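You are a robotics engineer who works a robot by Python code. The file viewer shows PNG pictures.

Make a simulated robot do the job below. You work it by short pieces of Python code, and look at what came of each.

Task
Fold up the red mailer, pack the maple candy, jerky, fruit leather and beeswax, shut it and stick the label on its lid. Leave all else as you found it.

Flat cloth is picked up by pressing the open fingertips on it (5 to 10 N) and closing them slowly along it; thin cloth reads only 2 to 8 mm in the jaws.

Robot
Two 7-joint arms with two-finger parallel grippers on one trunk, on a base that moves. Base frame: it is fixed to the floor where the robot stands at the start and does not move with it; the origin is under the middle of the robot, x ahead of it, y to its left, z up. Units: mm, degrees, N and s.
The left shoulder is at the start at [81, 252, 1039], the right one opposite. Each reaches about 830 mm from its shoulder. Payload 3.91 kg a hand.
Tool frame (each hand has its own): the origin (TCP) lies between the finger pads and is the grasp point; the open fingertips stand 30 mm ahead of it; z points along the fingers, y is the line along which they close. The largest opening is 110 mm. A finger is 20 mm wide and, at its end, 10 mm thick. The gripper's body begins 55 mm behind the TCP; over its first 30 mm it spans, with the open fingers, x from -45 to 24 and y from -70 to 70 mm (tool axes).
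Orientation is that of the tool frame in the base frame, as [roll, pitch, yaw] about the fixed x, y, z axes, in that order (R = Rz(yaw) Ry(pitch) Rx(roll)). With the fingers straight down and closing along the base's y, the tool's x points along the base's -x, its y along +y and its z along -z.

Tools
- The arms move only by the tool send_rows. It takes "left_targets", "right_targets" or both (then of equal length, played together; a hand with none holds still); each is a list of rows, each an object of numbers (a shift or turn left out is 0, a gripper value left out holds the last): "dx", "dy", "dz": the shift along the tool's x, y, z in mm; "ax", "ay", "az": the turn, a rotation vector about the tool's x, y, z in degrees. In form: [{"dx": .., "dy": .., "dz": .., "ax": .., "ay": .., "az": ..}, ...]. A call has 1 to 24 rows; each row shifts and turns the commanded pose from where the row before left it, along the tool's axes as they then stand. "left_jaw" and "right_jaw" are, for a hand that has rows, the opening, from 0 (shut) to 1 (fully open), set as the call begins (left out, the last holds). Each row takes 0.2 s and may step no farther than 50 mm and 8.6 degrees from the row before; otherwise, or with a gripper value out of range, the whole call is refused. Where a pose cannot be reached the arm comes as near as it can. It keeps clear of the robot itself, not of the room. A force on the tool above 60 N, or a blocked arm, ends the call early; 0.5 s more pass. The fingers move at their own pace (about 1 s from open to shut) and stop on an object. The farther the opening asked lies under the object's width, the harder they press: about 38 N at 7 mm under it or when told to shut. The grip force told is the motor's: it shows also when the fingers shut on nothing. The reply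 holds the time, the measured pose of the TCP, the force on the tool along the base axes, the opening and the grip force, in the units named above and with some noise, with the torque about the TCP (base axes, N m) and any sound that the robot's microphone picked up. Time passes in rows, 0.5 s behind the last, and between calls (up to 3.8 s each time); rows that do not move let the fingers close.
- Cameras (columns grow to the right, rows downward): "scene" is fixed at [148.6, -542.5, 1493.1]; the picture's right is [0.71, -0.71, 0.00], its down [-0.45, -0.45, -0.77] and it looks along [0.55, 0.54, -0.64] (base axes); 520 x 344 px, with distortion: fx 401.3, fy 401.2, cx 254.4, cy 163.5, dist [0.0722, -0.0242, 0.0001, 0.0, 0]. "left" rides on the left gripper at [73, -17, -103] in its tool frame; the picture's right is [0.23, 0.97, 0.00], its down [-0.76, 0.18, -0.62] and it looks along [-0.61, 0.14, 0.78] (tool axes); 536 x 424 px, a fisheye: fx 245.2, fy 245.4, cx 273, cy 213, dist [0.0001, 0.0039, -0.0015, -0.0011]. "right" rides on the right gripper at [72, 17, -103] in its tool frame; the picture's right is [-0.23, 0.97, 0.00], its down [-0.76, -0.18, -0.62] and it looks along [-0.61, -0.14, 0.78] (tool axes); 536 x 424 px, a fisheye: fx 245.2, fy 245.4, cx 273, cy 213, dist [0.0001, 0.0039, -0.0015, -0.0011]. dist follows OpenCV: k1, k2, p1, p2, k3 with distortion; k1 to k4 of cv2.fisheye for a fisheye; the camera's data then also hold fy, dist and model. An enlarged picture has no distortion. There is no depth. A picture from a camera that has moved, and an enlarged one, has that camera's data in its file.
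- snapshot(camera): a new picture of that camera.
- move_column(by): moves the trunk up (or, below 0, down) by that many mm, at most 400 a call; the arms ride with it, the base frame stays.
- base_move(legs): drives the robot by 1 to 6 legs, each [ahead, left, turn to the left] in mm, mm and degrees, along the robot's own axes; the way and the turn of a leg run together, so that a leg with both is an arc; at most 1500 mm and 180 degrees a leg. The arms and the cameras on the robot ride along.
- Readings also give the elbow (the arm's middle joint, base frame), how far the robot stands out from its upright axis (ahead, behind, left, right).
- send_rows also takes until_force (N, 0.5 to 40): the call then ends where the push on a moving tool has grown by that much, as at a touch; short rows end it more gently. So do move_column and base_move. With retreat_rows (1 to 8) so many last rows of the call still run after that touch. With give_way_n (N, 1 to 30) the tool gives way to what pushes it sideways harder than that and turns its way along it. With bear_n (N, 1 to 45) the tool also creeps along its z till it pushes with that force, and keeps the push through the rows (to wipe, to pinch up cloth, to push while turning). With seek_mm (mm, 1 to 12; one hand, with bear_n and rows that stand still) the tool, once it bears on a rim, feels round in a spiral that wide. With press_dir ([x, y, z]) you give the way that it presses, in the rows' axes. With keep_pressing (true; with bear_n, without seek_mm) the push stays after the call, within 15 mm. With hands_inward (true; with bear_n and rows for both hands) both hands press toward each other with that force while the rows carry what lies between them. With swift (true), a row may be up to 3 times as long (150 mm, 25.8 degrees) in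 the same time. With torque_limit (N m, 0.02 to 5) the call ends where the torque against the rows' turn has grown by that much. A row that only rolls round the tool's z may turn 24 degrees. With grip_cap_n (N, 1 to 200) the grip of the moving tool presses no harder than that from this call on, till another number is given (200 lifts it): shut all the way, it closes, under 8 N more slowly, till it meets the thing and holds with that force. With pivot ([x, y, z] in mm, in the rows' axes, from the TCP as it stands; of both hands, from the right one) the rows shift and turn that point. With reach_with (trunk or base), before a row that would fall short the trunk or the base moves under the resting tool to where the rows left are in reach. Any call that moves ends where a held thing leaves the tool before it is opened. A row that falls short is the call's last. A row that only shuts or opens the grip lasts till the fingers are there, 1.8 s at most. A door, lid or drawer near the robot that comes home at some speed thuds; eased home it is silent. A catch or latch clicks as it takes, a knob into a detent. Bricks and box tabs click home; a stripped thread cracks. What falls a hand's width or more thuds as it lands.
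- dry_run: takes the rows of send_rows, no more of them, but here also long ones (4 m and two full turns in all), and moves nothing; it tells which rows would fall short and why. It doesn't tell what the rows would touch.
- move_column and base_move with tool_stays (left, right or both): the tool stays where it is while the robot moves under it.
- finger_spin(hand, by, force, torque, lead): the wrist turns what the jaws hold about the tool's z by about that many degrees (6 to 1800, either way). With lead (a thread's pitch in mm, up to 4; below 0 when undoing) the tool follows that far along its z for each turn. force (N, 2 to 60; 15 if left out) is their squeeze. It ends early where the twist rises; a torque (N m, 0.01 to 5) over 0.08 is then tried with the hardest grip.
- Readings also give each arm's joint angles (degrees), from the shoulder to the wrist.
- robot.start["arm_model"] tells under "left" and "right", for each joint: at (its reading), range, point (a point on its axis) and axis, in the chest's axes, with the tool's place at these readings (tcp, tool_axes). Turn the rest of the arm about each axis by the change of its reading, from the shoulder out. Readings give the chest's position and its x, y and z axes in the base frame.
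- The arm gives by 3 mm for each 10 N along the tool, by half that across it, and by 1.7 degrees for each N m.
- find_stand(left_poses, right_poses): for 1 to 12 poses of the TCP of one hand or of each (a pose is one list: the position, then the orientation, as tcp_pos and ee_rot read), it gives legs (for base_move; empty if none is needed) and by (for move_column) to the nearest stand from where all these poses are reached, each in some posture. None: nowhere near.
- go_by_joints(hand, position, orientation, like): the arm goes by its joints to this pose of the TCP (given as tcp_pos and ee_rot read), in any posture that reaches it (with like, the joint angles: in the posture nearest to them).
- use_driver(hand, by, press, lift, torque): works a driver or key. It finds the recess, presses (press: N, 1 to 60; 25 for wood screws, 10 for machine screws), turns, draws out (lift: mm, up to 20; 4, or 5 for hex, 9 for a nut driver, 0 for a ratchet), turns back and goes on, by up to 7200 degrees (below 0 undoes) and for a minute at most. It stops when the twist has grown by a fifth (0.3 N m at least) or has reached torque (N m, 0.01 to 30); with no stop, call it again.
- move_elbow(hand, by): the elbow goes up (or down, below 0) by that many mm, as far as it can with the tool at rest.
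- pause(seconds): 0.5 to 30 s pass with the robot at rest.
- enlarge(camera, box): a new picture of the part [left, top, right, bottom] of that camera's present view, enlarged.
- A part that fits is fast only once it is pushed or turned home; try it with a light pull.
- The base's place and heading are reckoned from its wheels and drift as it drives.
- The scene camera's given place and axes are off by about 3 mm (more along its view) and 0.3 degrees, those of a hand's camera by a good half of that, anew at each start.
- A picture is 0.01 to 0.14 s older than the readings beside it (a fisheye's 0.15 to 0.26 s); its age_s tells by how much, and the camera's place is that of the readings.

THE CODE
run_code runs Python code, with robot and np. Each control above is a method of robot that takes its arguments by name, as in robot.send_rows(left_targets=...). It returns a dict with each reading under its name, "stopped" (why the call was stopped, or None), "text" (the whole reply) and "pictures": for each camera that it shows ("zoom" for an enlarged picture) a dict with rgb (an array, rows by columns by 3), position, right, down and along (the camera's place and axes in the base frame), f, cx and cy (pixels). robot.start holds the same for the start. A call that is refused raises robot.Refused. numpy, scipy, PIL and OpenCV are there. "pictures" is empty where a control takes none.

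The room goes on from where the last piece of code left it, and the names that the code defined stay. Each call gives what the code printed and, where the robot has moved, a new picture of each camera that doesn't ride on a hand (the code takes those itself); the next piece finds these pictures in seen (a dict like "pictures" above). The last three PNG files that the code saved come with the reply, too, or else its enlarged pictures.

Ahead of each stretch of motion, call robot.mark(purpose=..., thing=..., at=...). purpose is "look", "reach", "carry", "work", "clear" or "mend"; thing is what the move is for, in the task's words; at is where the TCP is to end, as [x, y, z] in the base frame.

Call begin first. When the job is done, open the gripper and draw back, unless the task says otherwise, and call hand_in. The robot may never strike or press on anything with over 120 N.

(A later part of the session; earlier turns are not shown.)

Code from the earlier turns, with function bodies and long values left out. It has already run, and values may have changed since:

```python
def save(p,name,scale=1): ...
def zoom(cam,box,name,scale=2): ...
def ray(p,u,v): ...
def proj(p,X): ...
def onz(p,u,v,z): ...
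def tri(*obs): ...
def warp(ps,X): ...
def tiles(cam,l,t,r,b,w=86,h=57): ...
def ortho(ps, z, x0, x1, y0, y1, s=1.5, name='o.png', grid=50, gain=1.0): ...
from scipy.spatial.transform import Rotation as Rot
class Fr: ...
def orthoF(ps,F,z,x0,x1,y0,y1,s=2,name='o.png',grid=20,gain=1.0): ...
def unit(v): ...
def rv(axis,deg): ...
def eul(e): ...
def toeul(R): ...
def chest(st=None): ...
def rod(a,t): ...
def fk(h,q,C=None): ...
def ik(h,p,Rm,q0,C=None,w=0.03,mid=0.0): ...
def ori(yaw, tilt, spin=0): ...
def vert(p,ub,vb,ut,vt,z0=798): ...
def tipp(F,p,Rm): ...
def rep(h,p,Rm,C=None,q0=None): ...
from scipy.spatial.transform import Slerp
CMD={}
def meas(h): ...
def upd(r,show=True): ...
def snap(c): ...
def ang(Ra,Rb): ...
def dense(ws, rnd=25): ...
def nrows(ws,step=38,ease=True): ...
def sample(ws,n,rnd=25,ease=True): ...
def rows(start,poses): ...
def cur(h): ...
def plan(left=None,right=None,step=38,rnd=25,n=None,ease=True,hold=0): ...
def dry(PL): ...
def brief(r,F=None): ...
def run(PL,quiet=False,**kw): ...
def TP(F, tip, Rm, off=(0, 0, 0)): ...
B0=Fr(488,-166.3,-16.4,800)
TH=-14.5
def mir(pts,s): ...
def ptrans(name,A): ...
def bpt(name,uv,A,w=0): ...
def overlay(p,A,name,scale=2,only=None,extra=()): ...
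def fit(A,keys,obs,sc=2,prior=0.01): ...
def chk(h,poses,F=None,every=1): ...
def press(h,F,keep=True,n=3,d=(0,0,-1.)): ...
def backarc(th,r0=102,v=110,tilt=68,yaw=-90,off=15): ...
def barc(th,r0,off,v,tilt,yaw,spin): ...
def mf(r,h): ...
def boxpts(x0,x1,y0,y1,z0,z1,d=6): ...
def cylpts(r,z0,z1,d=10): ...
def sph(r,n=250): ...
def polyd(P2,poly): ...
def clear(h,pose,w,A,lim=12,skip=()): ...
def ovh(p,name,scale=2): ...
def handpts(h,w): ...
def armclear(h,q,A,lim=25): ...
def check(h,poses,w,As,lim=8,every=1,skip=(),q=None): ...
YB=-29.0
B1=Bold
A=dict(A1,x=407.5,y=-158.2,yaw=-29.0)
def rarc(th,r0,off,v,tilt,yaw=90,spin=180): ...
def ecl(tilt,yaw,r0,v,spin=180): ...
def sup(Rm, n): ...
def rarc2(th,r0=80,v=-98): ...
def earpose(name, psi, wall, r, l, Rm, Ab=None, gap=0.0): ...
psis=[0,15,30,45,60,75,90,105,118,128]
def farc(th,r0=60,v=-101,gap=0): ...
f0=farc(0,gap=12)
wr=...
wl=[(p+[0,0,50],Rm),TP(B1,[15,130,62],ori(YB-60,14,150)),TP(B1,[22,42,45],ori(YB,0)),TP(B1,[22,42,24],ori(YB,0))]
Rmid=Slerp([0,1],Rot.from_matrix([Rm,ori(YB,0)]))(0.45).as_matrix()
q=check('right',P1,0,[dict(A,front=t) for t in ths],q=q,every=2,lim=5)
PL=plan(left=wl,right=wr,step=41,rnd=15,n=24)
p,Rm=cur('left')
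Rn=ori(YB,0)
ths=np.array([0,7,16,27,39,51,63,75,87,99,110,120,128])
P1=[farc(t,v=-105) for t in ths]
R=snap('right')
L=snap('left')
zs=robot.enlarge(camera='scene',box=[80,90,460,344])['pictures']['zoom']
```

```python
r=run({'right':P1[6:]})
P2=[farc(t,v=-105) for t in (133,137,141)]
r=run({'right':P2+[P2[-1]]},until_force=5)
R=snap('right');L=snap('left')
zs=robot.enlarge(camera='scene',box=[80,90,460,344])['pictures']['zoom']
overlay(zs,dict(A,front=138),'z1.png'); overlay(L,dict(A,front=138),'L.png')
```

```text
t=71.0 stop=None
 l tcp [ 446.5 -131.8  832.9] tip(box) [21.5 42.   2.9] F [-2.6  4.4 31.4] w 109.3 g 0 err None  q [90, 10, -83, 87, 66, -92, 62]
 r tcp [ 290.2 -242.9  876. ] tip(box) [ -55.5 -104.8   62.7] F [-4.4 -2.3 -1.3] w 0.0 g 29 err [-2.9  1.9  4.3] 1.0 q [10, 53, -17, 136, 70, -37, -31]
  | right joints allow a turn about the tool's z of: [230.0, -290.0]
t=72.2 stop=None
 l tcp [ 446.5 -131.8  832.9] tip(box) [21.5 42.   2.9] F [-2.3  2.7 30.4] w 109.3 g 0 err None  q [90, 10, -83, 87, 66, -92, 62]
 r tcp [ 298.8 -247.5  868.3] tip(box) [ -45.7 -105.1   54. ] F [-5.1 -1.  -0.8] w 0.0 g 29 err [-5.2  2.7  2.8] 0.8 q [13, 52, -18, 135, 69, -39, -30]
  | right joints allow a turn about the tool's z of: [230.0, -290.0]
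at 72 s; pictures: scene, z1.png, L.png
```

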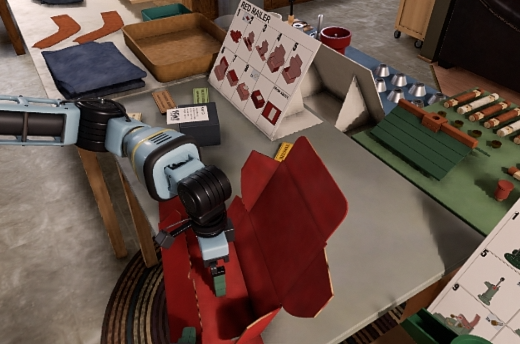

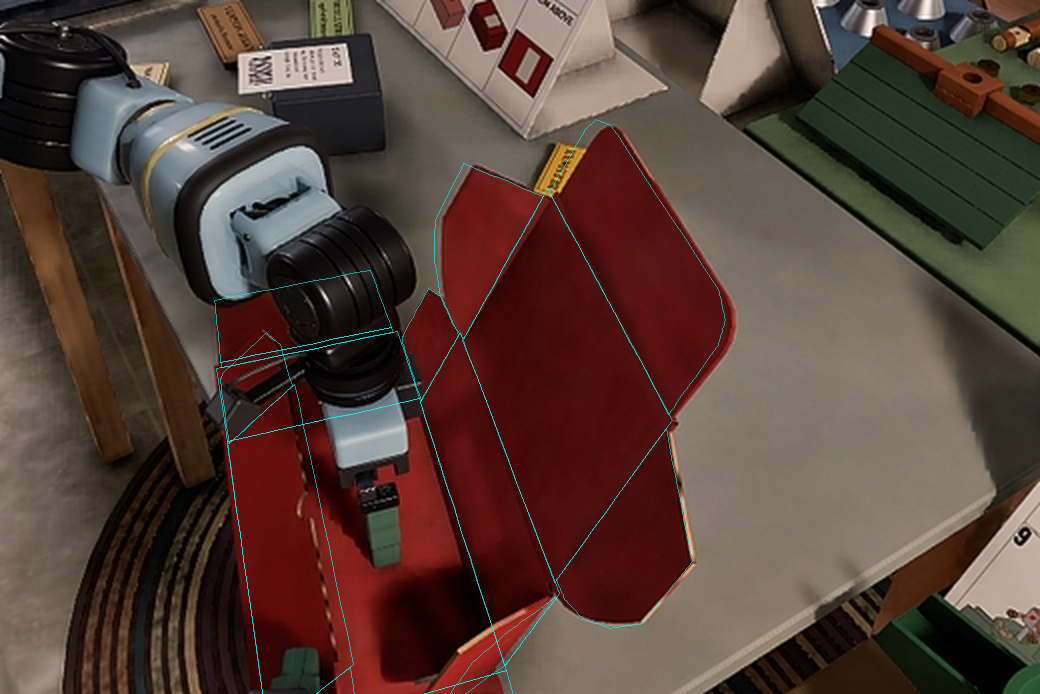

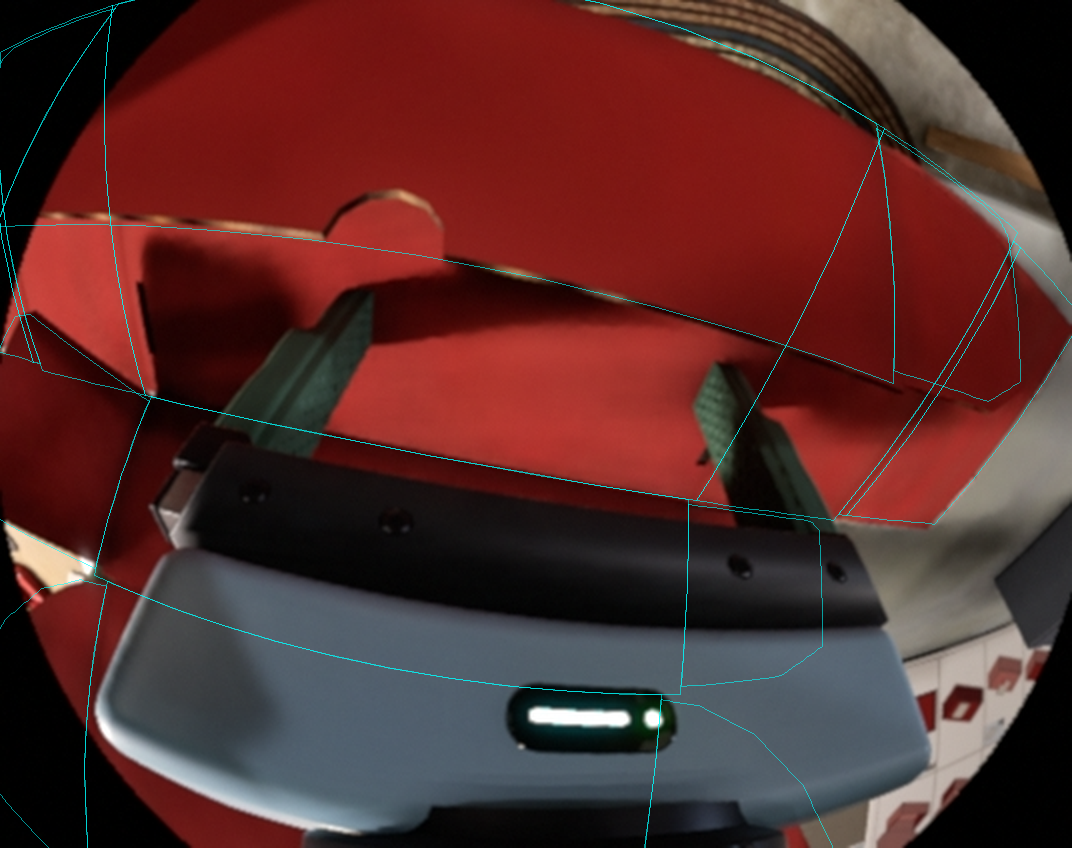

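```python
A.update(front=68,yaw=-28.5)
EP=[earpose('feR',ps,np.interp(ps,[0,15,60,130],[68,80,75,68]),np.interp(ps,[0,30,130],[30,26,30]),np.interp(ps,[0,60,130],[57,52,52]),ori(YB+np.interp(ps,[0,130],[82,88]),np.interp(ps,[0,130],[58,55]),0)) for ps in psis]
st=TP(B1,[-120,-173,22],ori(YB+82,58,0))
wr=[farc(118,v=-105),farc(95,v=-107),farc(68,56,-128,6),farc(52,46,-160,8),st]
wr[2]=(wr[2][0]+30*wr[2][1][:,2]-30*ori(YB+78,66,0)[:,2],ori(YB+78,66,0)); wr[3]=(wr[3][0]+30*wr[3][1][:,2]-30*ori(YB+80,61,0)[:,2],ori(YB+80,61,0))
P0=plan(right=wr,step=27,rnd=10)['right']; print(len(P0))
q=check('right',P0[-4:],0,A,lim=6)
check('right',[e[0] for e in EP],0,[e[1] for e in EP],lim=6,q=q,every=2); r=dry({'right':P0+[e[0] for e in EP]})
if 'every row' in r['text']:
    robot.mark(purpose='reach',thing='red mailer right front ear',at=st[0].tolist())
    r=run({'right':P0})
    L=snap('left'); overlay(L,A,'L0.png')
    robot.mark(purpose='work',thing='red mailer right front ear',at=EP[-1][0][0].tolist())
    r=run({'right':[e[0] for e in EP]+[EP[-1][0]]})
    R=snap('right')
    zs=robot.enlarge(camera='scene',box=[80,90,460,344])['pictures']['zoom']
    overlay(zs,EP[-1][1],'z1.png'); overlay(R,EP[-1][1],'R.png')
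```

```text
7
r 0 [-115. -128.   47.] q [-7, 62, -15, 140, 76, -21, -43]  tip--feR 4; fin--feR 0
r 1 [-122. -147.   33.] q [-10, 68, -15, 139, 80, -17, -47]  
r 2 [-122. -166.   23.] q [-11, 74, -15, 138, 86, -16, -51]  
r 3 [-120. -173.   22.] q [-11, 77, -15, 138, 88, -15, -52]  
r 0 [-101. -173.   24.] q [-6, 75, -15, 136, 92, -19, -54]  tip--feR 0; fin--feR 0
r 2 [ -67. -171.   31.] q [3, 71, -16, 132, 95, -29, -54]  tip--feR 0
r 4 [ -45. -153.   39.] q [14, 66, -20, 130, 91, -37, -48]  tip+-feR 4; tip--feR 0
r 6 [ -35. -125.   46.] q [24, 60, -24, 129, 85, -44, -41]  tip+-feR 0; tip--feR 1
r 8 [ -39. -101.   48.] q [28, 56, -28, 129, 79, -47, -37]  tip+-feR 0; tip--feR 5
r 9 [-43. -93.  48.] q [30, 55, -30, 130, 77, -48, -35]  tip+-feR 0
dry 17 rows: every row is in reach
t=74.8 stop=None
 l tcp [ 446.6 -131.9  832.9] tip(box) [21.6 42.   2.9] F [-2.4  3.5 31. ] w 109.3 g 0 err None  q [91, 10, -82, 87, 66, -92, 62]
 r tcp [ 202.  -271.8  840.5] tip(box) [-121.4 -173.8   24.5] F [-0.3  0.5  0.1] w 0.0 g 29 err [-1.4 -0.1  2.6] 0.6 q [-16, 72, -6, 138, 89, -22, -54]
  | right joints allow a turn about the tool's z of: [220.0, -120.0]
t=77.2 stop=None
 l tcp [ 446.6 -131.9  832.9] tip(box) [21.6 42.   2.9] F [-3.5  3.3 30.6] w 109.3 g 0 err None  q [91, 10, -82, 87, 66, -92, 62]
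 r tcp [ 310.3 -239.   866.7] tip(box) [-45.2 -93.3  49.4] F [-0.9 -1.4  0.7] w 0.0 g 29 err [-2.1  0.4  1.5] 0.6 q [28, 54, -28, 131, 77, -50, -35]
  | right joints allow a turn about the tool's z of: [230.0, -140.0]
at 77 s; pictures: scene, L0.png, z1.png, R.png
```

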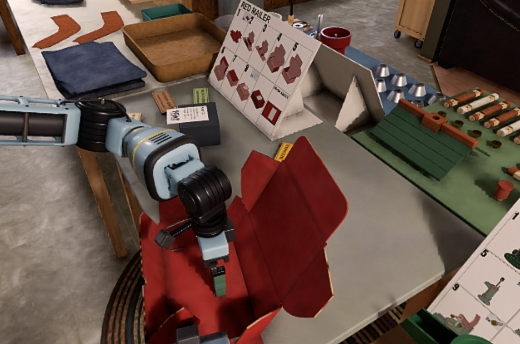

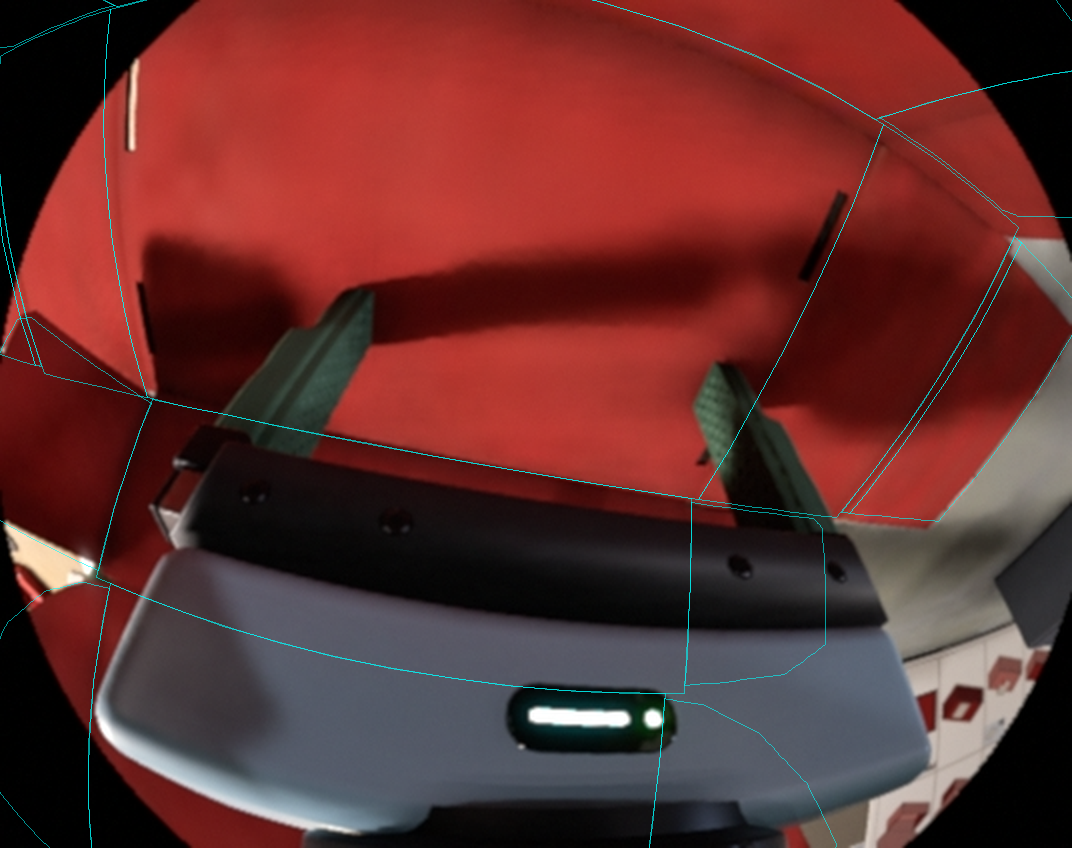

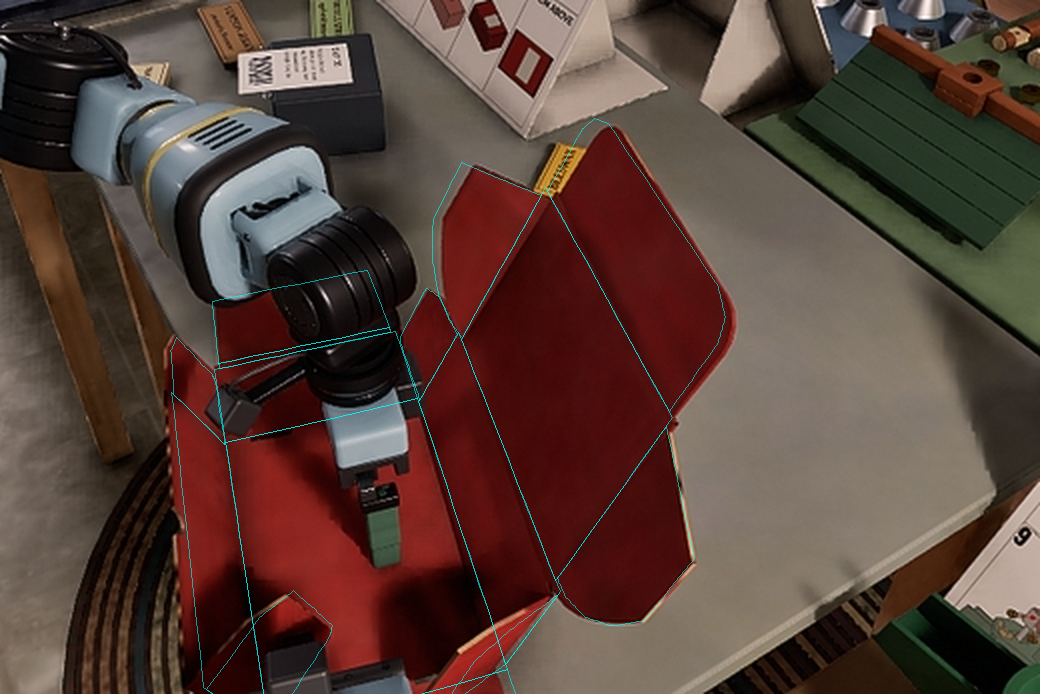

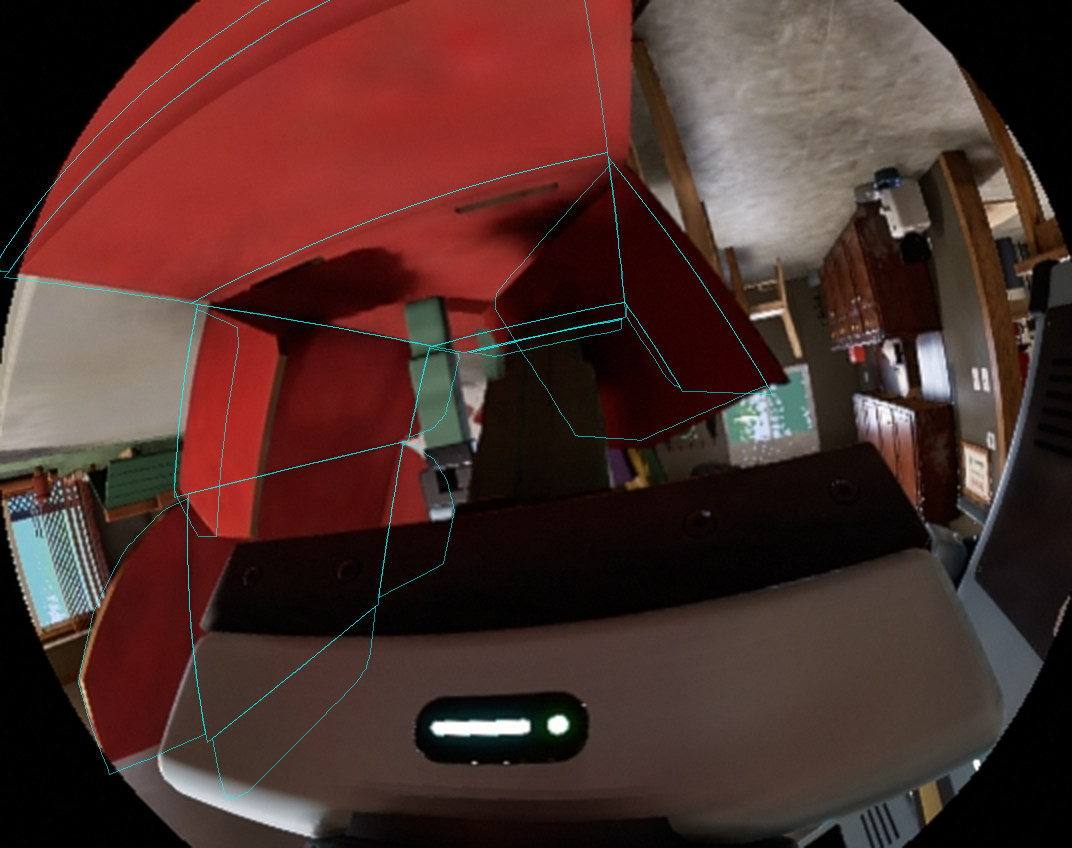

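```python
A.update(front=66,back=63,feR=68,beR=69,yaw=-28.8)
def sarc(ph,r0=141,u=0,gap=0):
    Rm=ori(YB+90,np.interp(ph,[0,40,100],[72,62,45]),0); t=np.radians(ph)
    n=np.array([0,-np.sin(t),-np.cos(t)]); off=sup(Rm,n)+2.3+gap
    return TP(B1,np.array([u,-119-r0*np.cos(t),2.3+r0*np.sin(t)])+n*off,Rm)
s0=sarc(0,gap=14)
wr=[TP(B1,[-36,-165,48],ori(YB+89,56,0)),TP(B1,[-8,-300,34],ori(YB+90,64,0)),TP(B1,[0,-312,-24],ori(YB+90,70,0)),s0]
P0=plan(right=wr,step=38,rnd=14)['right']; print(len(P0))
q=check('right',P0,0,A,lim=8,every=1)
phs=np.array([0,7,16,26,37,48,59,70,80,89,96,101]); P1=[sarc(t) for t in phs]
check('right',P1,0,[dict(A,owR=t) for t in phs],lim=6,q=q,every=3); r=dry({'right':P0+P1})
```

```text
10
r 0 [ -41. -114.   48.] q [25, 58, -25, 130, 83, -47, -41]  tip+-feR 0; fin+-feR 0; tip--feR 0; fin--feR 0
r 1 [ -37. -150.   48.] q [18, 63, -17, 128, 94, -46, -51]  tip+-feR 3; tip--feR 1
r 2 [ -32. -186.   46.] q [9, 63, -7, 124, 103, -49, -62]  
r 3 [ -24. -220.   42.] q [2, 59, 3, 119, 110, -56, -72]  
r 4 [ -17. -255.   39.] q [0, 56, 10, 114, 114, -64, -79]  
r 5 [ -10. -290.   35.] q [-1, 53, 14, 107, 117, -71, -85]  
r 6 [  -5. -305.    9.] q [3, 49, 13, 99, 118, -76, -91]  
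r 7 [  -0. -307.  -21.] q [7, 45, 10, 91, 118, -79, -97]  
r 8 [  -0. -275.  -24.] q [9, 42, 7, 93, 116, -77, -95]  
r 9 [   0. -260.  -24.] q [10, 41, 6, 94, 115, -76, -94]  tip+-iwR 7; fin+-iwR 5; tip--iwR 7; fin--iwR 5
r 0 [   0. -260.  -10.] q [9, 42, 8, 96, 115, -76, -92]  tip+-iwR 0; fin+-iwR 0; tip--iwR 0; fin--iwR 0
r 3 [  -0. -251.   53.] q [7, 49, 12, 110, 112, -72, -77]  tip+-iwR 0; fin+-iwR 2; tip--iwR 0; fin--iwR 2
r 6 [  -0. -201.  117.] q [16, 58, 5, 124, 105, -66, -54]  tip+-iwR 0; tip--iwR 0
r 9 [   0. -131.  143.] q [43, 57, -19, 130, 90, -69, -29]  tip+-iwR 0; tip--iwR 0
r 11 [  -0. -100.  142.] q [54, 55, -31, 130, 85, -70, -22]  tip+-iwR 0; tip--iwR 0
dry 22 rows: every row is in reach
at 77 s; pictures: scene
```

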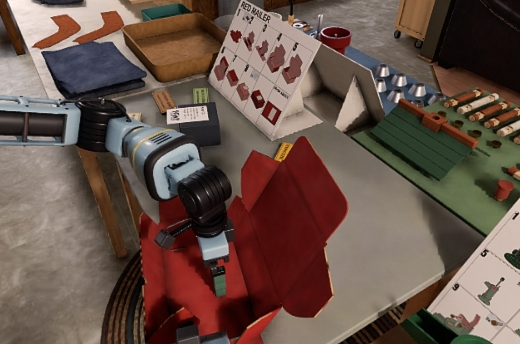

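```python
robot.mark(purpose='reach',thing='red mailer right side wall',at=s0[0].tolist())
r=run({'right':P0})
R=snap('right'); overlay(R,A,'R0.png')
L=snap('left')
robot.mark(purpose='work',thing='red mailer right side wall',at=P1[-1][0].tolist())
r=run({'right':P1+[P1[-1]]*2})
R=snap('right');L=snap('left')
zs=robot.enlarge(camera='scene',box=[80,90,460,344])['pictures']['zoom']
At=dict(A,owR=100,feR=100,beR=100)
overlay(zs,At,'z1.png'); overlay(L,At,'L.png')
```

```text
t=79.6 stop=None
 l tcp [ 446.6 -131.9  832.9] tip(box) [21.6 42.   2.9] F [-2.4  4.1 29.6] w 109.3 g 0 err None  q [90, 10, -83, 87, 66, -92, 62]
 r tcp [ 266.4 -409.8  789.1] tip(box) [  -1.7 -260.   -20.4] F [-0.1  0.3 -0.4] w 0.0 g 29 err [-1.2  0.8  3.3] 0.6 q [9, 52, -5, 94, 127, -66, -100]
  | right joints allow a turn about the tool's z of: [290.0, -80.0]
t=82.4 stop=None
 l tcp [ 446.6 -132.   832.9] tip(box) [21.8 41.9  2.9] F [-2.9  3.1 30.1] w 109.3 g 0 err None  q [91, 10, -82, 87, 66, -92, 62]
 r tcp [ 349.  -263.   964.3] tip(box) [ -0.6 -98.9 143. ] F [ 0.5 -0.9 -0.6] w 0.0 g 30 err [0.2 1.1 0.9] 0.6 q [57, 56, -33, 130, 86, -69, -21]
  | left_mean force: [-0.68, 3.84, 30.51]
  | right_mean force: [0.32, -1.21, 0.36]
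  | right joints allow a turn about the tool's z of: [190.0, -150.0]
at 82 s; pictures: scene, R0.png, z1.png, L.png
```

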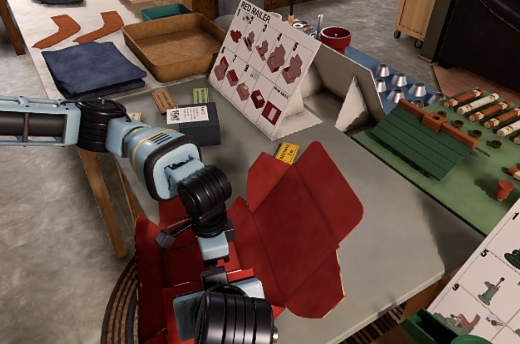

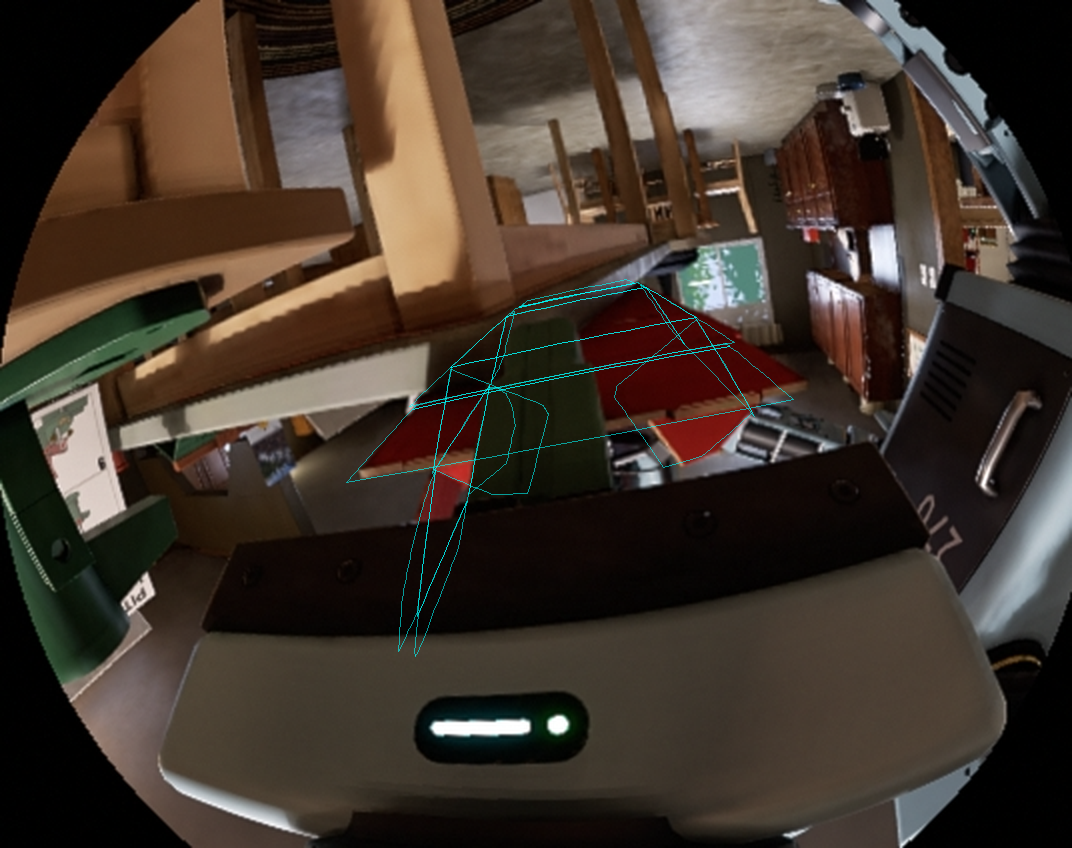

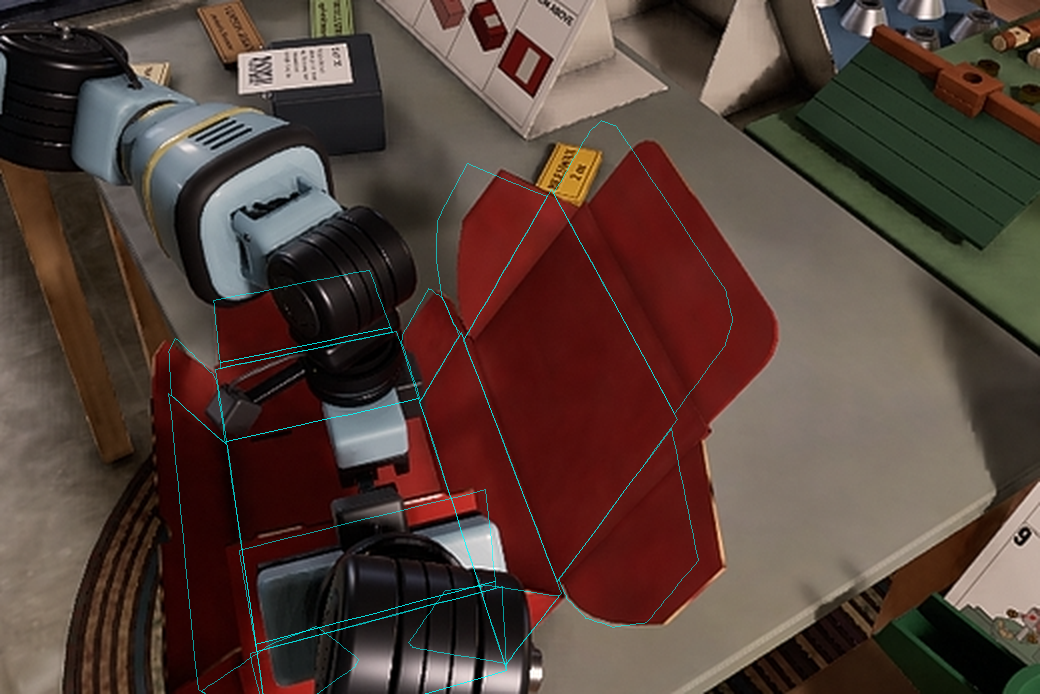

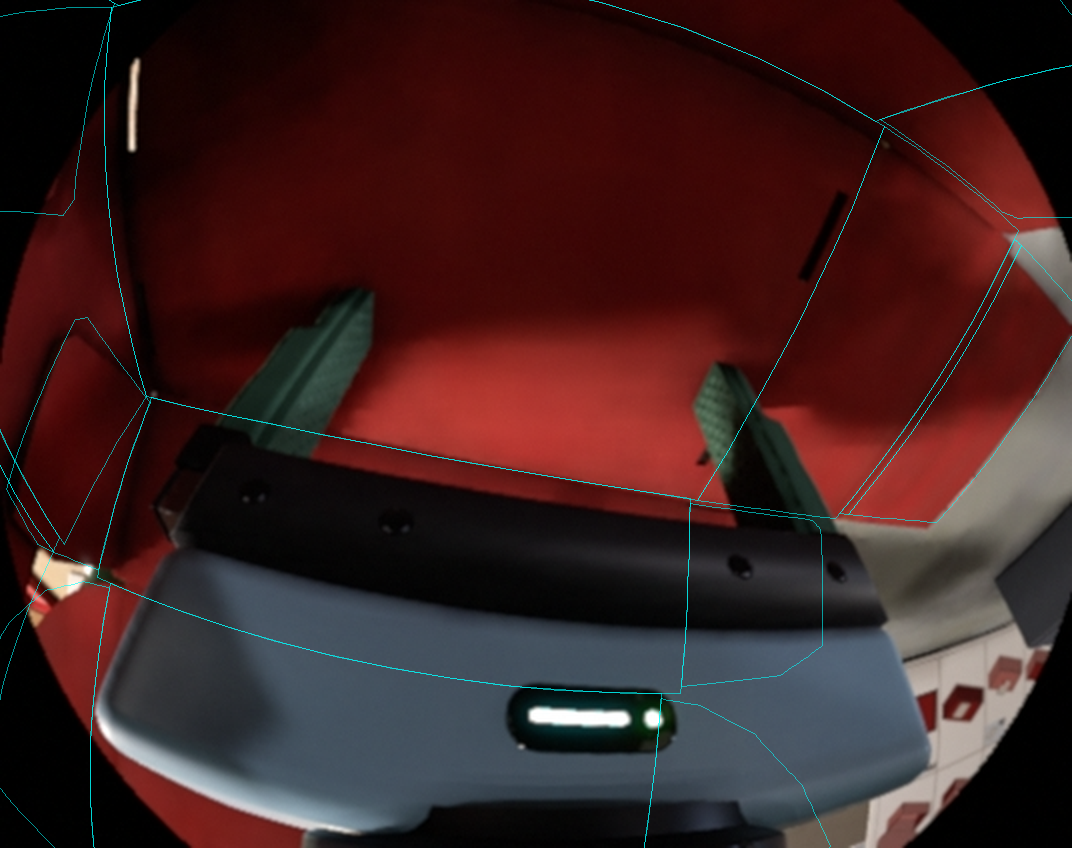

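```python
A.update(front=66,back=63,feR=80,beR=80,owR=48,yaw=-28.8)
YB=-28.8; B1=Fr(407.5,-158.2,YB,800); BF=B1
c=B0.w([-35,-10,0]); B3=Fr(c[0],c[1],TH,800); A3=dict(A,x=c[0],y=c[1],yaw=TH)
def wallgrip(F,th,r=52,v=96,el=25,back=0):
    t=np.radians(th); er=np.array([np.cos(t),0,np.sin(t)]); n=np.array([np.sin(t),0,-np.cos(t)]); e=np.radians(el)
    z=-(np.array([0,1.,0])*np.cos(e)+er*np.sin(e)); x=er*np.cos(e)-np.array([0,1.,0])*np.sin(e); y=np.cross(z,x)
    Rm=F.R@np.stack([x,y,z],1)
    return TP(F,np.array([77,v,2.0])+r*er+1.0*n-back*z,Rm)
g1=wallgrip(B1,63,back=95); g2=wallgrip(B1,63)
CMD['left']=None; p,Rm=cur('left')
sl=Slerp([0,1],Rot.from_matrix([Rm,g1[1]])); print('turn',ang(Rm,g1[1]))
wl=[(p+[0,0,55],sl(0.05).as_matrix()),TP(B1,[30,170,85],sl(0.45).as_matrix()),TP(B1,[95,225,92],sl(0.85).as_matrix()),g1]
def rollori(al,yaw,tv=0,F=None):
    F=F or B3
    # jaws along u (tool +y = front finger side is decided below), leaning toward the robot by al, yawed, and leaning in v by tv
    R0=ori(90,0,0)   # camera toward -v, tool y toward -u
    return F.R@rv([0,0,1],yaw)@rv([1,0,0],tv)@rv([0,1,0],-al)@R0
print(np.round(B3.R.T@rollori(42,0),2))
FF=(0,55,0); BK=(0,-55,0)   # inner edges of front and back fingertip at full opening
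rdy=TP(B3,[-122,-262,60],rollori(42,-10,12),FF)
wr=[sarc(85),sarc(62),TP(B1,[0,-262,112],ori(YB+88,50,0)),rdy]
PL=plan(left=wl,right=wr,step=39,rnd=18); n=len(PL['left']); print(n)
ql=check('left',PL['left'],[110,88,66,44]+[34]*(n-4),A,every=2)
qr=check('right',PL['right'],[0,22,44,66,88]+[110]*(n-5),A,every=2,lim=10)
dry(PL)
check('left',sample([g1,g2],4),34,A,q=ql)
As=[dict(A,x=A['x']+(A3['x']-A['x'])*t,y=A['y']+(A3['y']-A['y'])*t,yaw=A['yaw']+(TH-A['yaw'])*t) for t in np.linspace(0,1,4)]
check('right',[rdy]*4,110,As,q=qr,lim=20)
check('left',[wallgrip(B3,63),wallgrip(B3,90)],3,[A3,dict(A3,back=90)],q=ql,skip=('back','beL'));
```

```text
turn 121.37720059434085
[[-0.   -0.74  0.67]
 [-1.    0.   -0.  ]
 [-0.   -0.67 -0.74]]
18
l 0 [21. 41. 25.] q [97, 10, -87, 88, 74, -89, 66]  
l 2 [21. 64. 62.] q [105, 14, -90, 86, 90, -87, 70]  
l 4 [ 24. 103.  70.] q [106, 19, -91, 81, 101, -87, 70]  
l 6 [ 27. 143.  79.] q [106, 23, -90, 74, 110, -90, 71]  
l 8 [ 35. 175.  86.] q [104, 25, -88, 65, 117, -94, 73]  body-duL 5
l 10 [ 54. 191.  88.] q [102, 22, -85, 50, 122, -99, 75]  
l 12 [ 74. 208.  90.] q [100, 16, -79, 31, 124, -106, 78]  
l 14 [ 96. 221.  91.] q [99, 9, -68, 11, 119, -111, 81] ERR 6 
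l 16 [116. 189.  85.] q [95, 8, -57, 11, 116, -106, 94] ERR 7 
l 17 [120. 182.  84.] q [95, 7, -53, 11, 115, -105, 97] ERR 6 
r 0 [  -0. -115.  142.] q [54, 60, -32, 130, 89, -64, -25]  
r 2 [  -0. -162.  134.] q [39, 71, -22, 129, 103, -53, -42]  
r 4 [   0. -210.  119.] q [14, 73, 0, 125, 113, -53, -57]  tip+-iwR 0; fin+-iwR 6; tip--iwR 0; fin--iwR 7
r 6 [   1. -258.  112.] q [0, 68, 18, 124, 109, -63, -58]  
r 8 [   6. -264.  107.] q [-3, 67, 22, 129, 97, -61, -52]  
r 10 [  12. -266.  103.] q [-6, 67, 23, 135, 82, -59, -44]  
r 12 [  18. -268.  100.] q [-6, 68, 21, 141, 66, -59, -35]  
r 14 [  24. -271.   98.] q [-3, 70, 14, 144, 50, -61, -27] ERR 4 
r 16 [  29. -274.   96.] q [5, 73, 1, 144, 36, -62, -19] ERR 18 
r 17 [  30. -274.   96.] q [8, 74, -3, 144, 33, -62, -17] ERR 21 
dry 18 rows: left hand would fall short: row 14, 15, 16 (row 14: the arm is stretched; short by 9.0 mm and 5.0 degrees; the last pose is in reach with the trunk moved by -50.0 mm; with reach_with the robot looks for a place from which the rows are in reach)
right hand would fall short: row 16, 17 (row 16: joint 2, 4 at its end (1 is at the shoulder); short by 1.0 mm and 5.0 degrees; the last pose is in reach with the trunk moved by 50.0 mm; with reach_with the robot looks for a place from which the rows are in reach)
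l 0 [116. 165.  76.] q [94, 6, -51, 11, 112, -104, 97] ERR 3 
l 1 [110. 136.  65.] q [89, 7, -51, 21, 113, -100, 102]  
l 2 [104. 107.  53.] q [85, 8, -51, 30, 114, -95, 106]  fin+-duL 8
l 3 [101.  96.  48.] q [84, 8, -52, 33, 114, -93, 107]  fin+-duL 7; body-beL 3; body-duL 8
r 0 [  30. -274.   96.] q [9, 76, -5, 144, 33, -61, -15] ERR 21 
r 1 [  30. -274.   96.] q [9, 77, -6, 144, 32, -61, -14] ERR 21 
r 2 [  30. -274.   96.] q [10, 79, -7, 144, 32, -60, -13] ERR 21 
r 3 [  30. -274.   96.] q [10, 79, -8, 144, 32, -59, -12] ERR 21 
l 0 [117. 132.  48.] q [77, 18, -48, 49, 115, -81, 118]  fin+-duL 6; body-duL 8
l 1 [ 94. 127.  54.] q [67, 28, -44, 77, 105, -65, 108]  fin+-duL 6; body-duL 8
at 82 s; pictures: scene
```

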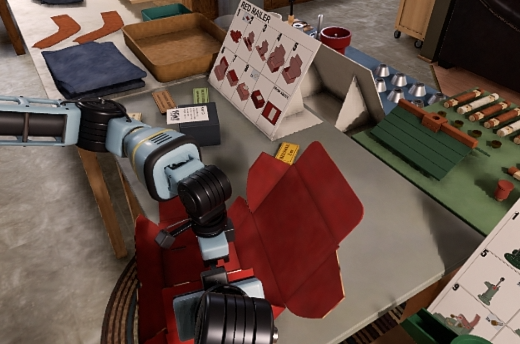

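```python
def yawed(pose,deg,F=None):
    p,Rm=pose; tp=p+30*Rm[:,2]; R2=rv([0,0,1],deg)@Rm; return (tp-30*R2[:,2],R2)
g1=yawed(wallgrip(B1,63,r=60,v=196,el=27),14)
sl=Slerp([0,1],Rot.from_matrix([Rm,g1[1]]))
wl=[(p+[0,0,55],sl(0.05).as_matrix()),TP(B1,[18,165,80],sl(0.45).as_matrix()),TP(B1,[62,222,76],sl(0.82).as_matrix()),g1]
rdy=TP(B3,[-95,-268,85],rollori(18,-8,25),FF)
wr=[sarc(85),sarc(62),TP(B1,[0,-262,112],ori(YB+88,48,0)),rdy]
PL=plan(left=wl,right=wr,step=39,rnd=18); n=len(PL['left']); print(n)
ql=check('left',PL['left'],[110,88,66,44]+[34]*(n-4),A,every=2)
qr=check('right',PL['right'],[0,22,44,66,88]+[110]*(n-5),A,every=3,lim=10)
dry(PL)
check('left',sample([g1,g2],5),34,A,q=ql)
check('right',[rdy]*4,110,As,q=qr,lim=20);
```

```text
19
l 0 [21. 41. 26.] q [97, 11, -87, 89, 74, -89, 66]  
l 2 [19. 62. 61.] q [104, 15, -90, 88, 89, -86, 71]  
l 4 [18. 97. 67.] q [105, 20, -90, 85, 99, -85, 74]  
l 6 [ 17. 133.  74.] q [104, 26, -88, 81, 107, -85, 77]  
l 8 [ 19. 166.  80.] q [102, 30, -86, 76, 114, -87, 80]  
l 10 [ 32. 184.  78.] q [98, 31, -81, 69, 119, -89, 84]  
l 12 [ 45. 201.  77.] q [94, 31, -76, 61, 123, -90, 90]  
l 14 [ 60. 219.  76.] q [90, 31, -69, 55, 125, -91, 97]  
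l 16 [ 86. 207.  64.] q [85, 27, -62, 49, 124, -88, 107]  
l 18 [105. 196.  55.] q [81, 24, -55, 46, 121, -85, 114]  
r 0 [  -0. -109.  142.] q [55, 59, -33, 130, 88, -65, -23]  
r 3 [   0. -157.  136.] q [42, 71, -25, 129, 102, -53, -40]  
r 6 [   0. -203.  121.] q [17, 75, -5, 125, 114, -51, -57]  tip+-iwR 3; fin+-iwR 2; tip--iwR 2; fin--iwR 3
r 9 [   1. -253.  113.] q [2, 70, 16, 124, 109, -62, -56]  
r 12 [  23. -264.  108.] q [6, 75, 12, 125, 101, -60, -52]  
r 15 [  48. -267.  103.] q [20, 78, -3, 126, 90, -59, -46]  
r 18 [  69. -270.  100.] q [34, 76, -14, 126, 80, -64, -41]  
dry 19 rows: every row is in reach
l 0 [105. 181.  54.] q [81, 22, -53, 45, 120, -87, 113]  
l 1 [104. 156.  52.] q [82, 19, -53, 43, 118, -88, 112]  
l 2 [103. 131.  50.] q [83, 15, -54, 40, 117, -90, 111]  
l 3 [102. 106.  49.] q [84, 11, -54, 35, 117, -92, 108]  
l 4 [101.  96.  48.] q [84, 9, -54, 33, 116, -93, 107]  fin+-duL 7; body-beL 3; body-duL 8
r 0 [  69. -270.  100.] q [35, 77, -16, 126, 80, -63, -41]  
r 1 [  69. -270.  100.] q [35, 77, -17, 126, 80, -62, -40]  
r 2 [  69. -270.  100.] q [36, 78, -18, 126, 80, -62, -40]  
r 3 [  69. -270.  100.] q [37, 78, -19, 126, 80, -61, -40]
at 82 s; pictures: scene
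```

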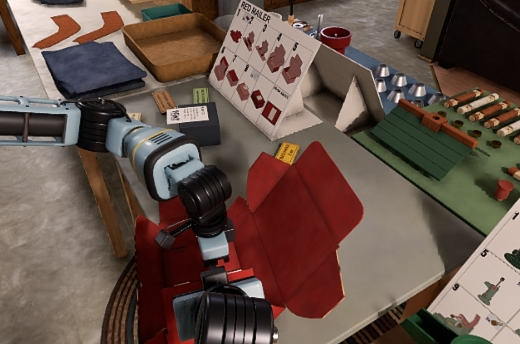

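```python
robot.mark(purpose='clear',thing='red mailer right side wall',at=sarc(56)[0].tolist())
r=run({'right':[sarc(t) for t in (92,80,67,55)]},quiet=True)
p,Rm=meas('left'); CMD['left']=(p+[0,0,-13],Rm)
wl=[(p+[0,0,55],sl(0.05).as_matrix()),TP(B1,[18,165,80],sl(0.45).as_matrix()),TP(B1,[62,222,76],sl(0.82).as_matrix()),g1]
wr=[TP(B1,[0,-268,112],ori(YB+88,48,0)),rdy]
PL=plan(left=wl,right=wr,step=41,rnd=18); print(len(PL['left']))
robot.mark(purpose='reach',thing='red mailer back wall',at=g1[0].tolist())
r=run(PL,left_jaw=0.33,right_jaw=1.0)
R=snap('right');L=snap('left')
zs=robot.enlarge(camera='scene',box=[80,90,460,344])['pictures']['zoom']
overlay(zs,A,'z1.png'); overlay(L,A,'L.png'); overlay(R,A,'R.png')
```

```text
18
t=88.6 stop=None
 l tcp [606.9 -13.6 864.7] tip(box) [105.3 195.4  52.5] F [-0.2 -0.7 -0.2] w 36.5 g 0 err [ 0.  -0.8 -2.4] 0.6 q [80, 22, -49, 44, 116, -88, 114]
 r tcp [ 324.7 -435.6  926.8] tip(box) [  68.6 -270.   100.8] F [ 0.2  0.5 -1.5] w 110.1 g 0 err [-0.2  0.3  0.5] 0.8 q [-14, 102, 20, 126, 89, -40, -38]
  | left joints allow a turn about the tool's z of: [280.0, -60.0]
  | right joints allow a turn about the tool's z of: [210.0, -130.0]
at 89 s; pictures: scene, z1.png, L.png, R.png
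```

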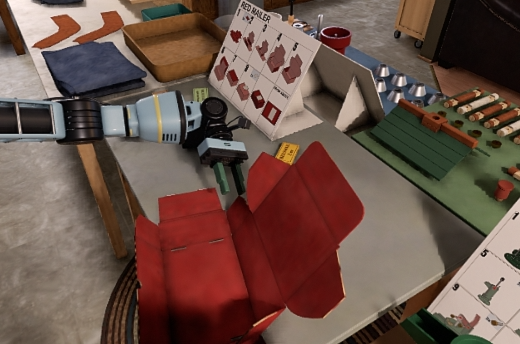

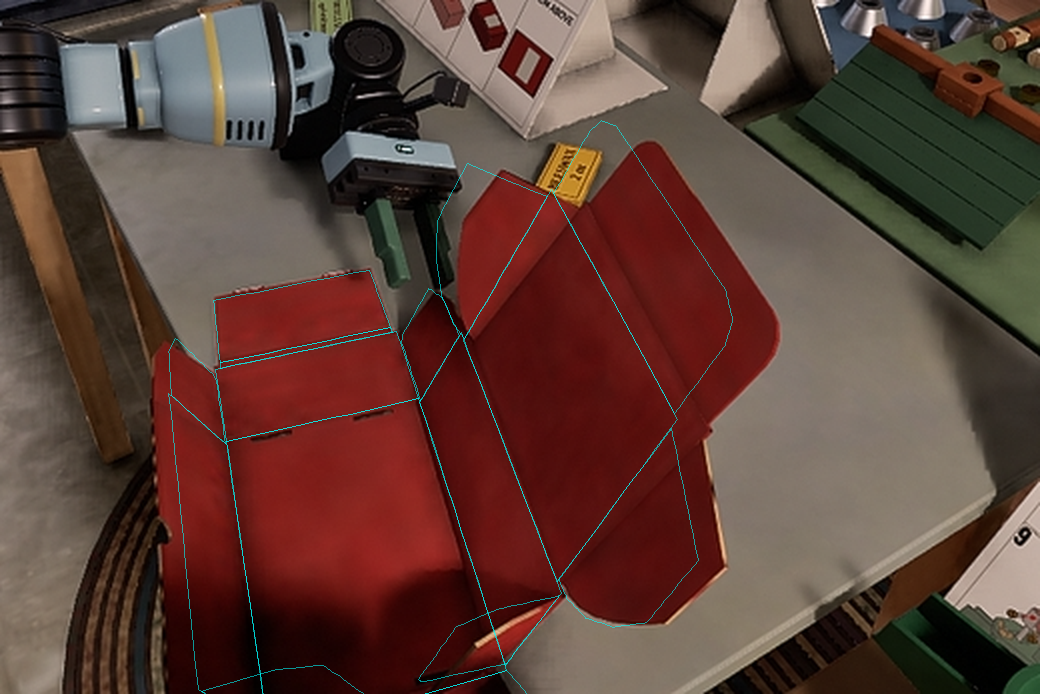

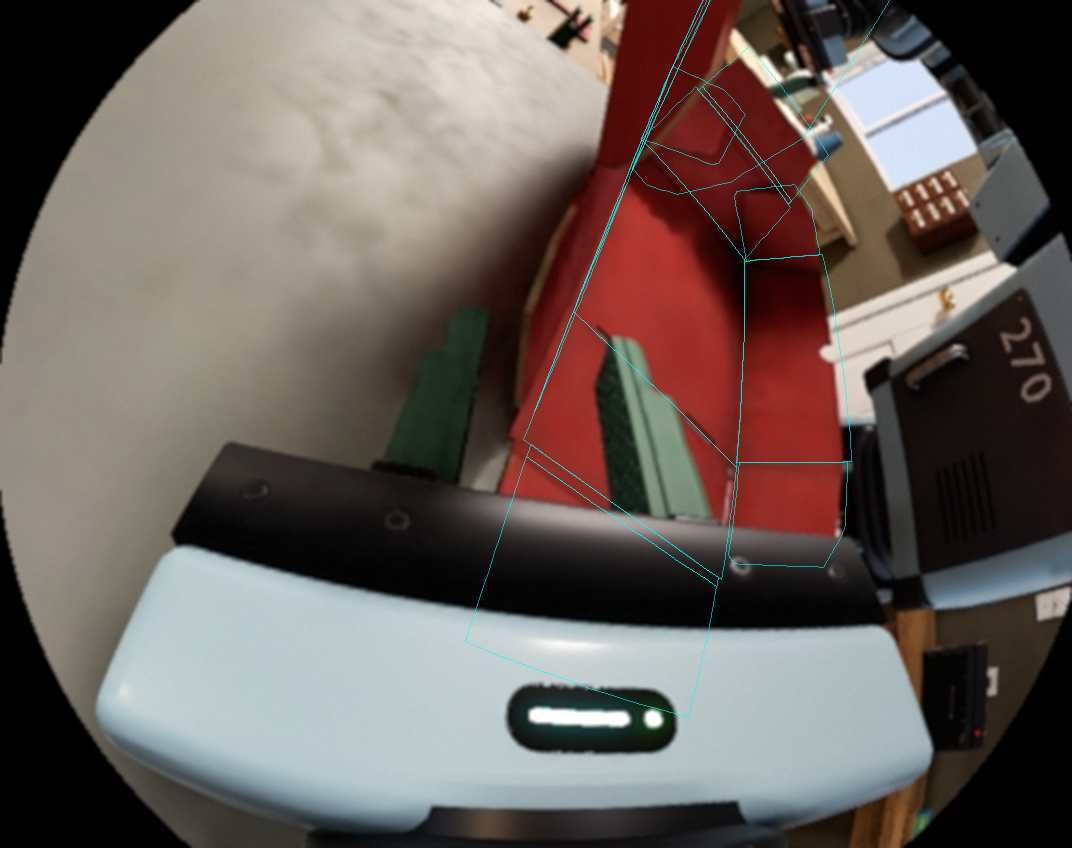

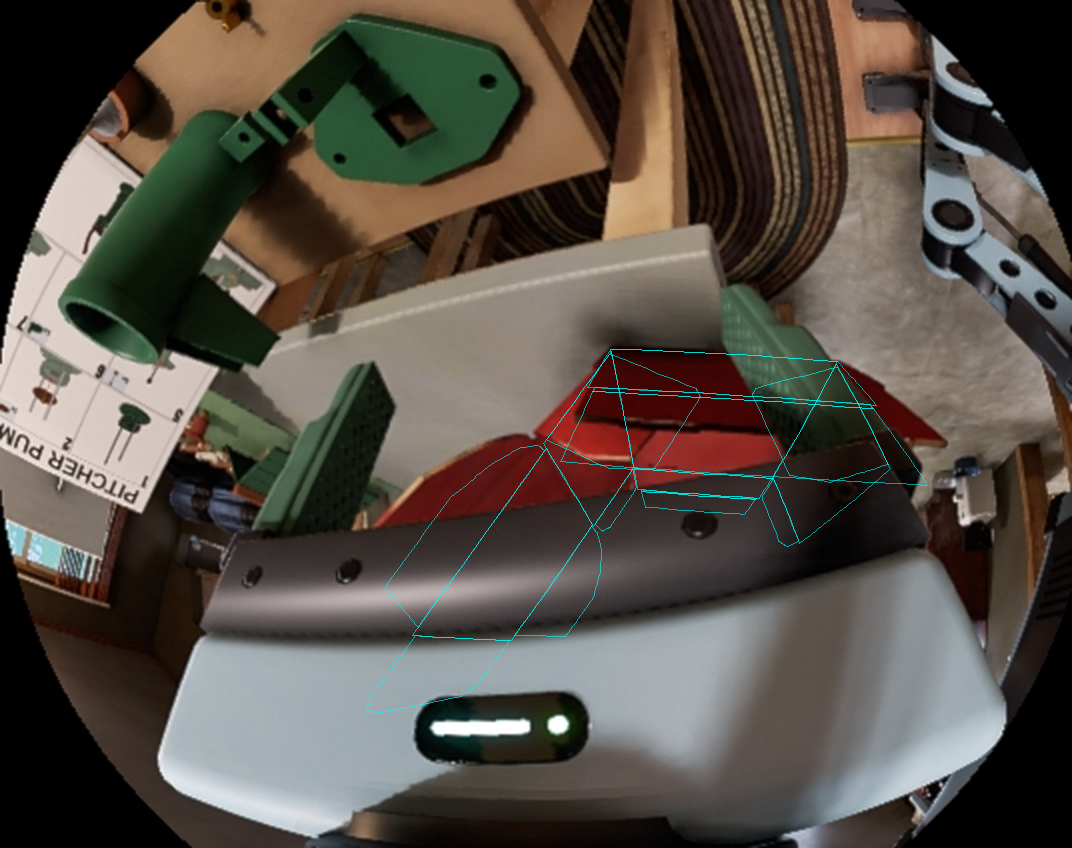

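```python
obs=[(zs,'duL',(273,178),(501,171)),(zs,'lid',(304,107.5),(587,205)),(zs,'lid',(304,-107.5),(712,431)),(zs,'duR',(273,-178),(727,566)),(zs,'duR',(218,-178),(666,624)),
(zs,'iwL',(-70.5,280),(212,298)),(zs,'iwL',(70.5,280),(368,268)),(zs,'base',(77,115.5),(418,398)),(zs,'lid',(156,107.5),(473,338)),(zs,'base',(40,111.5),(374,414)),(zs,'base',(-40,111.5),(272,435)),(zs,'lid',(156,-107.5),(565,587)),(zs,'feL',(-137,187),(164,342)),
(L,'lid',(156,107.5),(598,165)),(L,'front',(-155,115.5),(838,462)),(L,'front',(-155,-115.5),(823,270)),(L,'iwR',(70.5,-280),(738,57)),(L,'iwR',(-70.5,-280),(822,170)),
(R,'base',(77,-119),(613,349)),(R,'base',(-77,-119),(838,360)),(R,'front',(-155,-115.5),(945,441))]
A.update(back=55,front=57,owR=38)
A=fit(A,['x','y','z','yaw','back','lid','duL','front','owR','duR'],obs)
print(B1.l([A['x'],A['y'],A['z']]))
```

```text
{'x': 404.3, 'y': -157.4, 'z': 803.2, 'yaw': -29.5, 'back': 54.0, 'lid': 2.2, 'duL': 28.6, 'front': 50.0, 'owR': 40.0, 'duR': 5.0} res [ 0.9  1.8  1.8  1.8  2.8  2.3  3.   4.4  5.3  2.3  2.9  1.7  6.9  4.8
 14.6  6.6  3.  11.7  2.8  4.6 19.9]
[-3.16631405 -0.78379182  3.17827611]
at 89 s; pictures: none, as the robot has not moved
```

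```python
B1=Fr(405.8,-157.2,-29.2,800); BF=B1; A.update(x=405.8,y=-157.2,yaw=-29.2,z=802.5,front=57)
CMD['left']=None
g2=wallgrip(B1,59)
P0=plan(left=[g2],step=26)['left']
check('left',P0,36,A,lim=5); r=dry({'left':P0})
if 'every row' in r['text']:
    robot.mark(purpose='reach',thing='red mailer back wall',at=g2[0].tolist())
    r=run({'left':P0})
    L=snap('left'); overlay(L,A,'L0.png')
    r=run({'left':[g2]*3},left_jaw=0.0)
    L=snap('left'); R=snap('right')
    zs=robot.enlarge(camera='scene',box=[80,90,460,344])['pictures']['zoom']
    overlay(zs,dict(A,back=59),'z1.png'); overlay(L,dict(A,back=59),'L.png')
```

```text
l 0 [106. 181.  51.] q [80, 21, -50, 44, 116, -89, 114]  
l 1 [105. 156.  50.] q [82, 17, -51, 40, 116, -91, 113]  
l 2 [105. 131.  48.] q [83, 12, -52, 35, 116, -93, 111]  
l 3 [105. 106.  47.] q [86, 7, -53, 27, 115, -96, 108]  
l 4 [105.  96.  46.] q [87, 4, -53, 22, 114, -97, 105]  body-beL 4
dry 5 rows: every row is in reach
t=90.1 stop=None
 l tcp [ 562.7 -103.3  857.3] tip(box) [104.1  96.4  46.4] F [ 1.   0.  -0.9] w 36.5 g 0 err [-0.2  0.6  0.4] 0.2 q [88, 2, -52, 17, 113, -99, 103]
 r tcp [ 325.2 -434.2  926.1] tip(box) [  72.2 -268.1  100.1] F [0. 0. 0.] w 110.1 g 0 err [ 0.3  1.7 -0.2] 0.8 q [-14, 102, 20, 126, 89, -39, -38]
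  | left joints allow a turn about the tool's z of: [270.0, -70.0]
t=91.3 stop=None
 l tcp [ 564.1 -103.3  857.7] tip(box) [105.3  97.1  46.8] F [ 0.7 -0.1  3.4] w 2.2 g 38 err [1.2 0.6 0.8] 0.1 q [88, 2, -52, 17, 113, -99, 103]
 r tcp [ 325.  -434.3  925.9] tip(box) [  72.1 -268.2   99.9] F [-0.2 -0.5  1.1] w 110.1 g 0 err [ 0.1  1.6 -0.4] 0.8 q [-14, 102, 20, 126, 89, -39, -38]
  | left_mean force: [0.08, -0.2, 1.89]
  | right_mean force: [-0.05, -0.2, 0.04]
  | left joints allow a turn about the tool's z of: [270.0, -70.0]
at 91 s; pictures: scene, L0.png, z1.png, L.png
```

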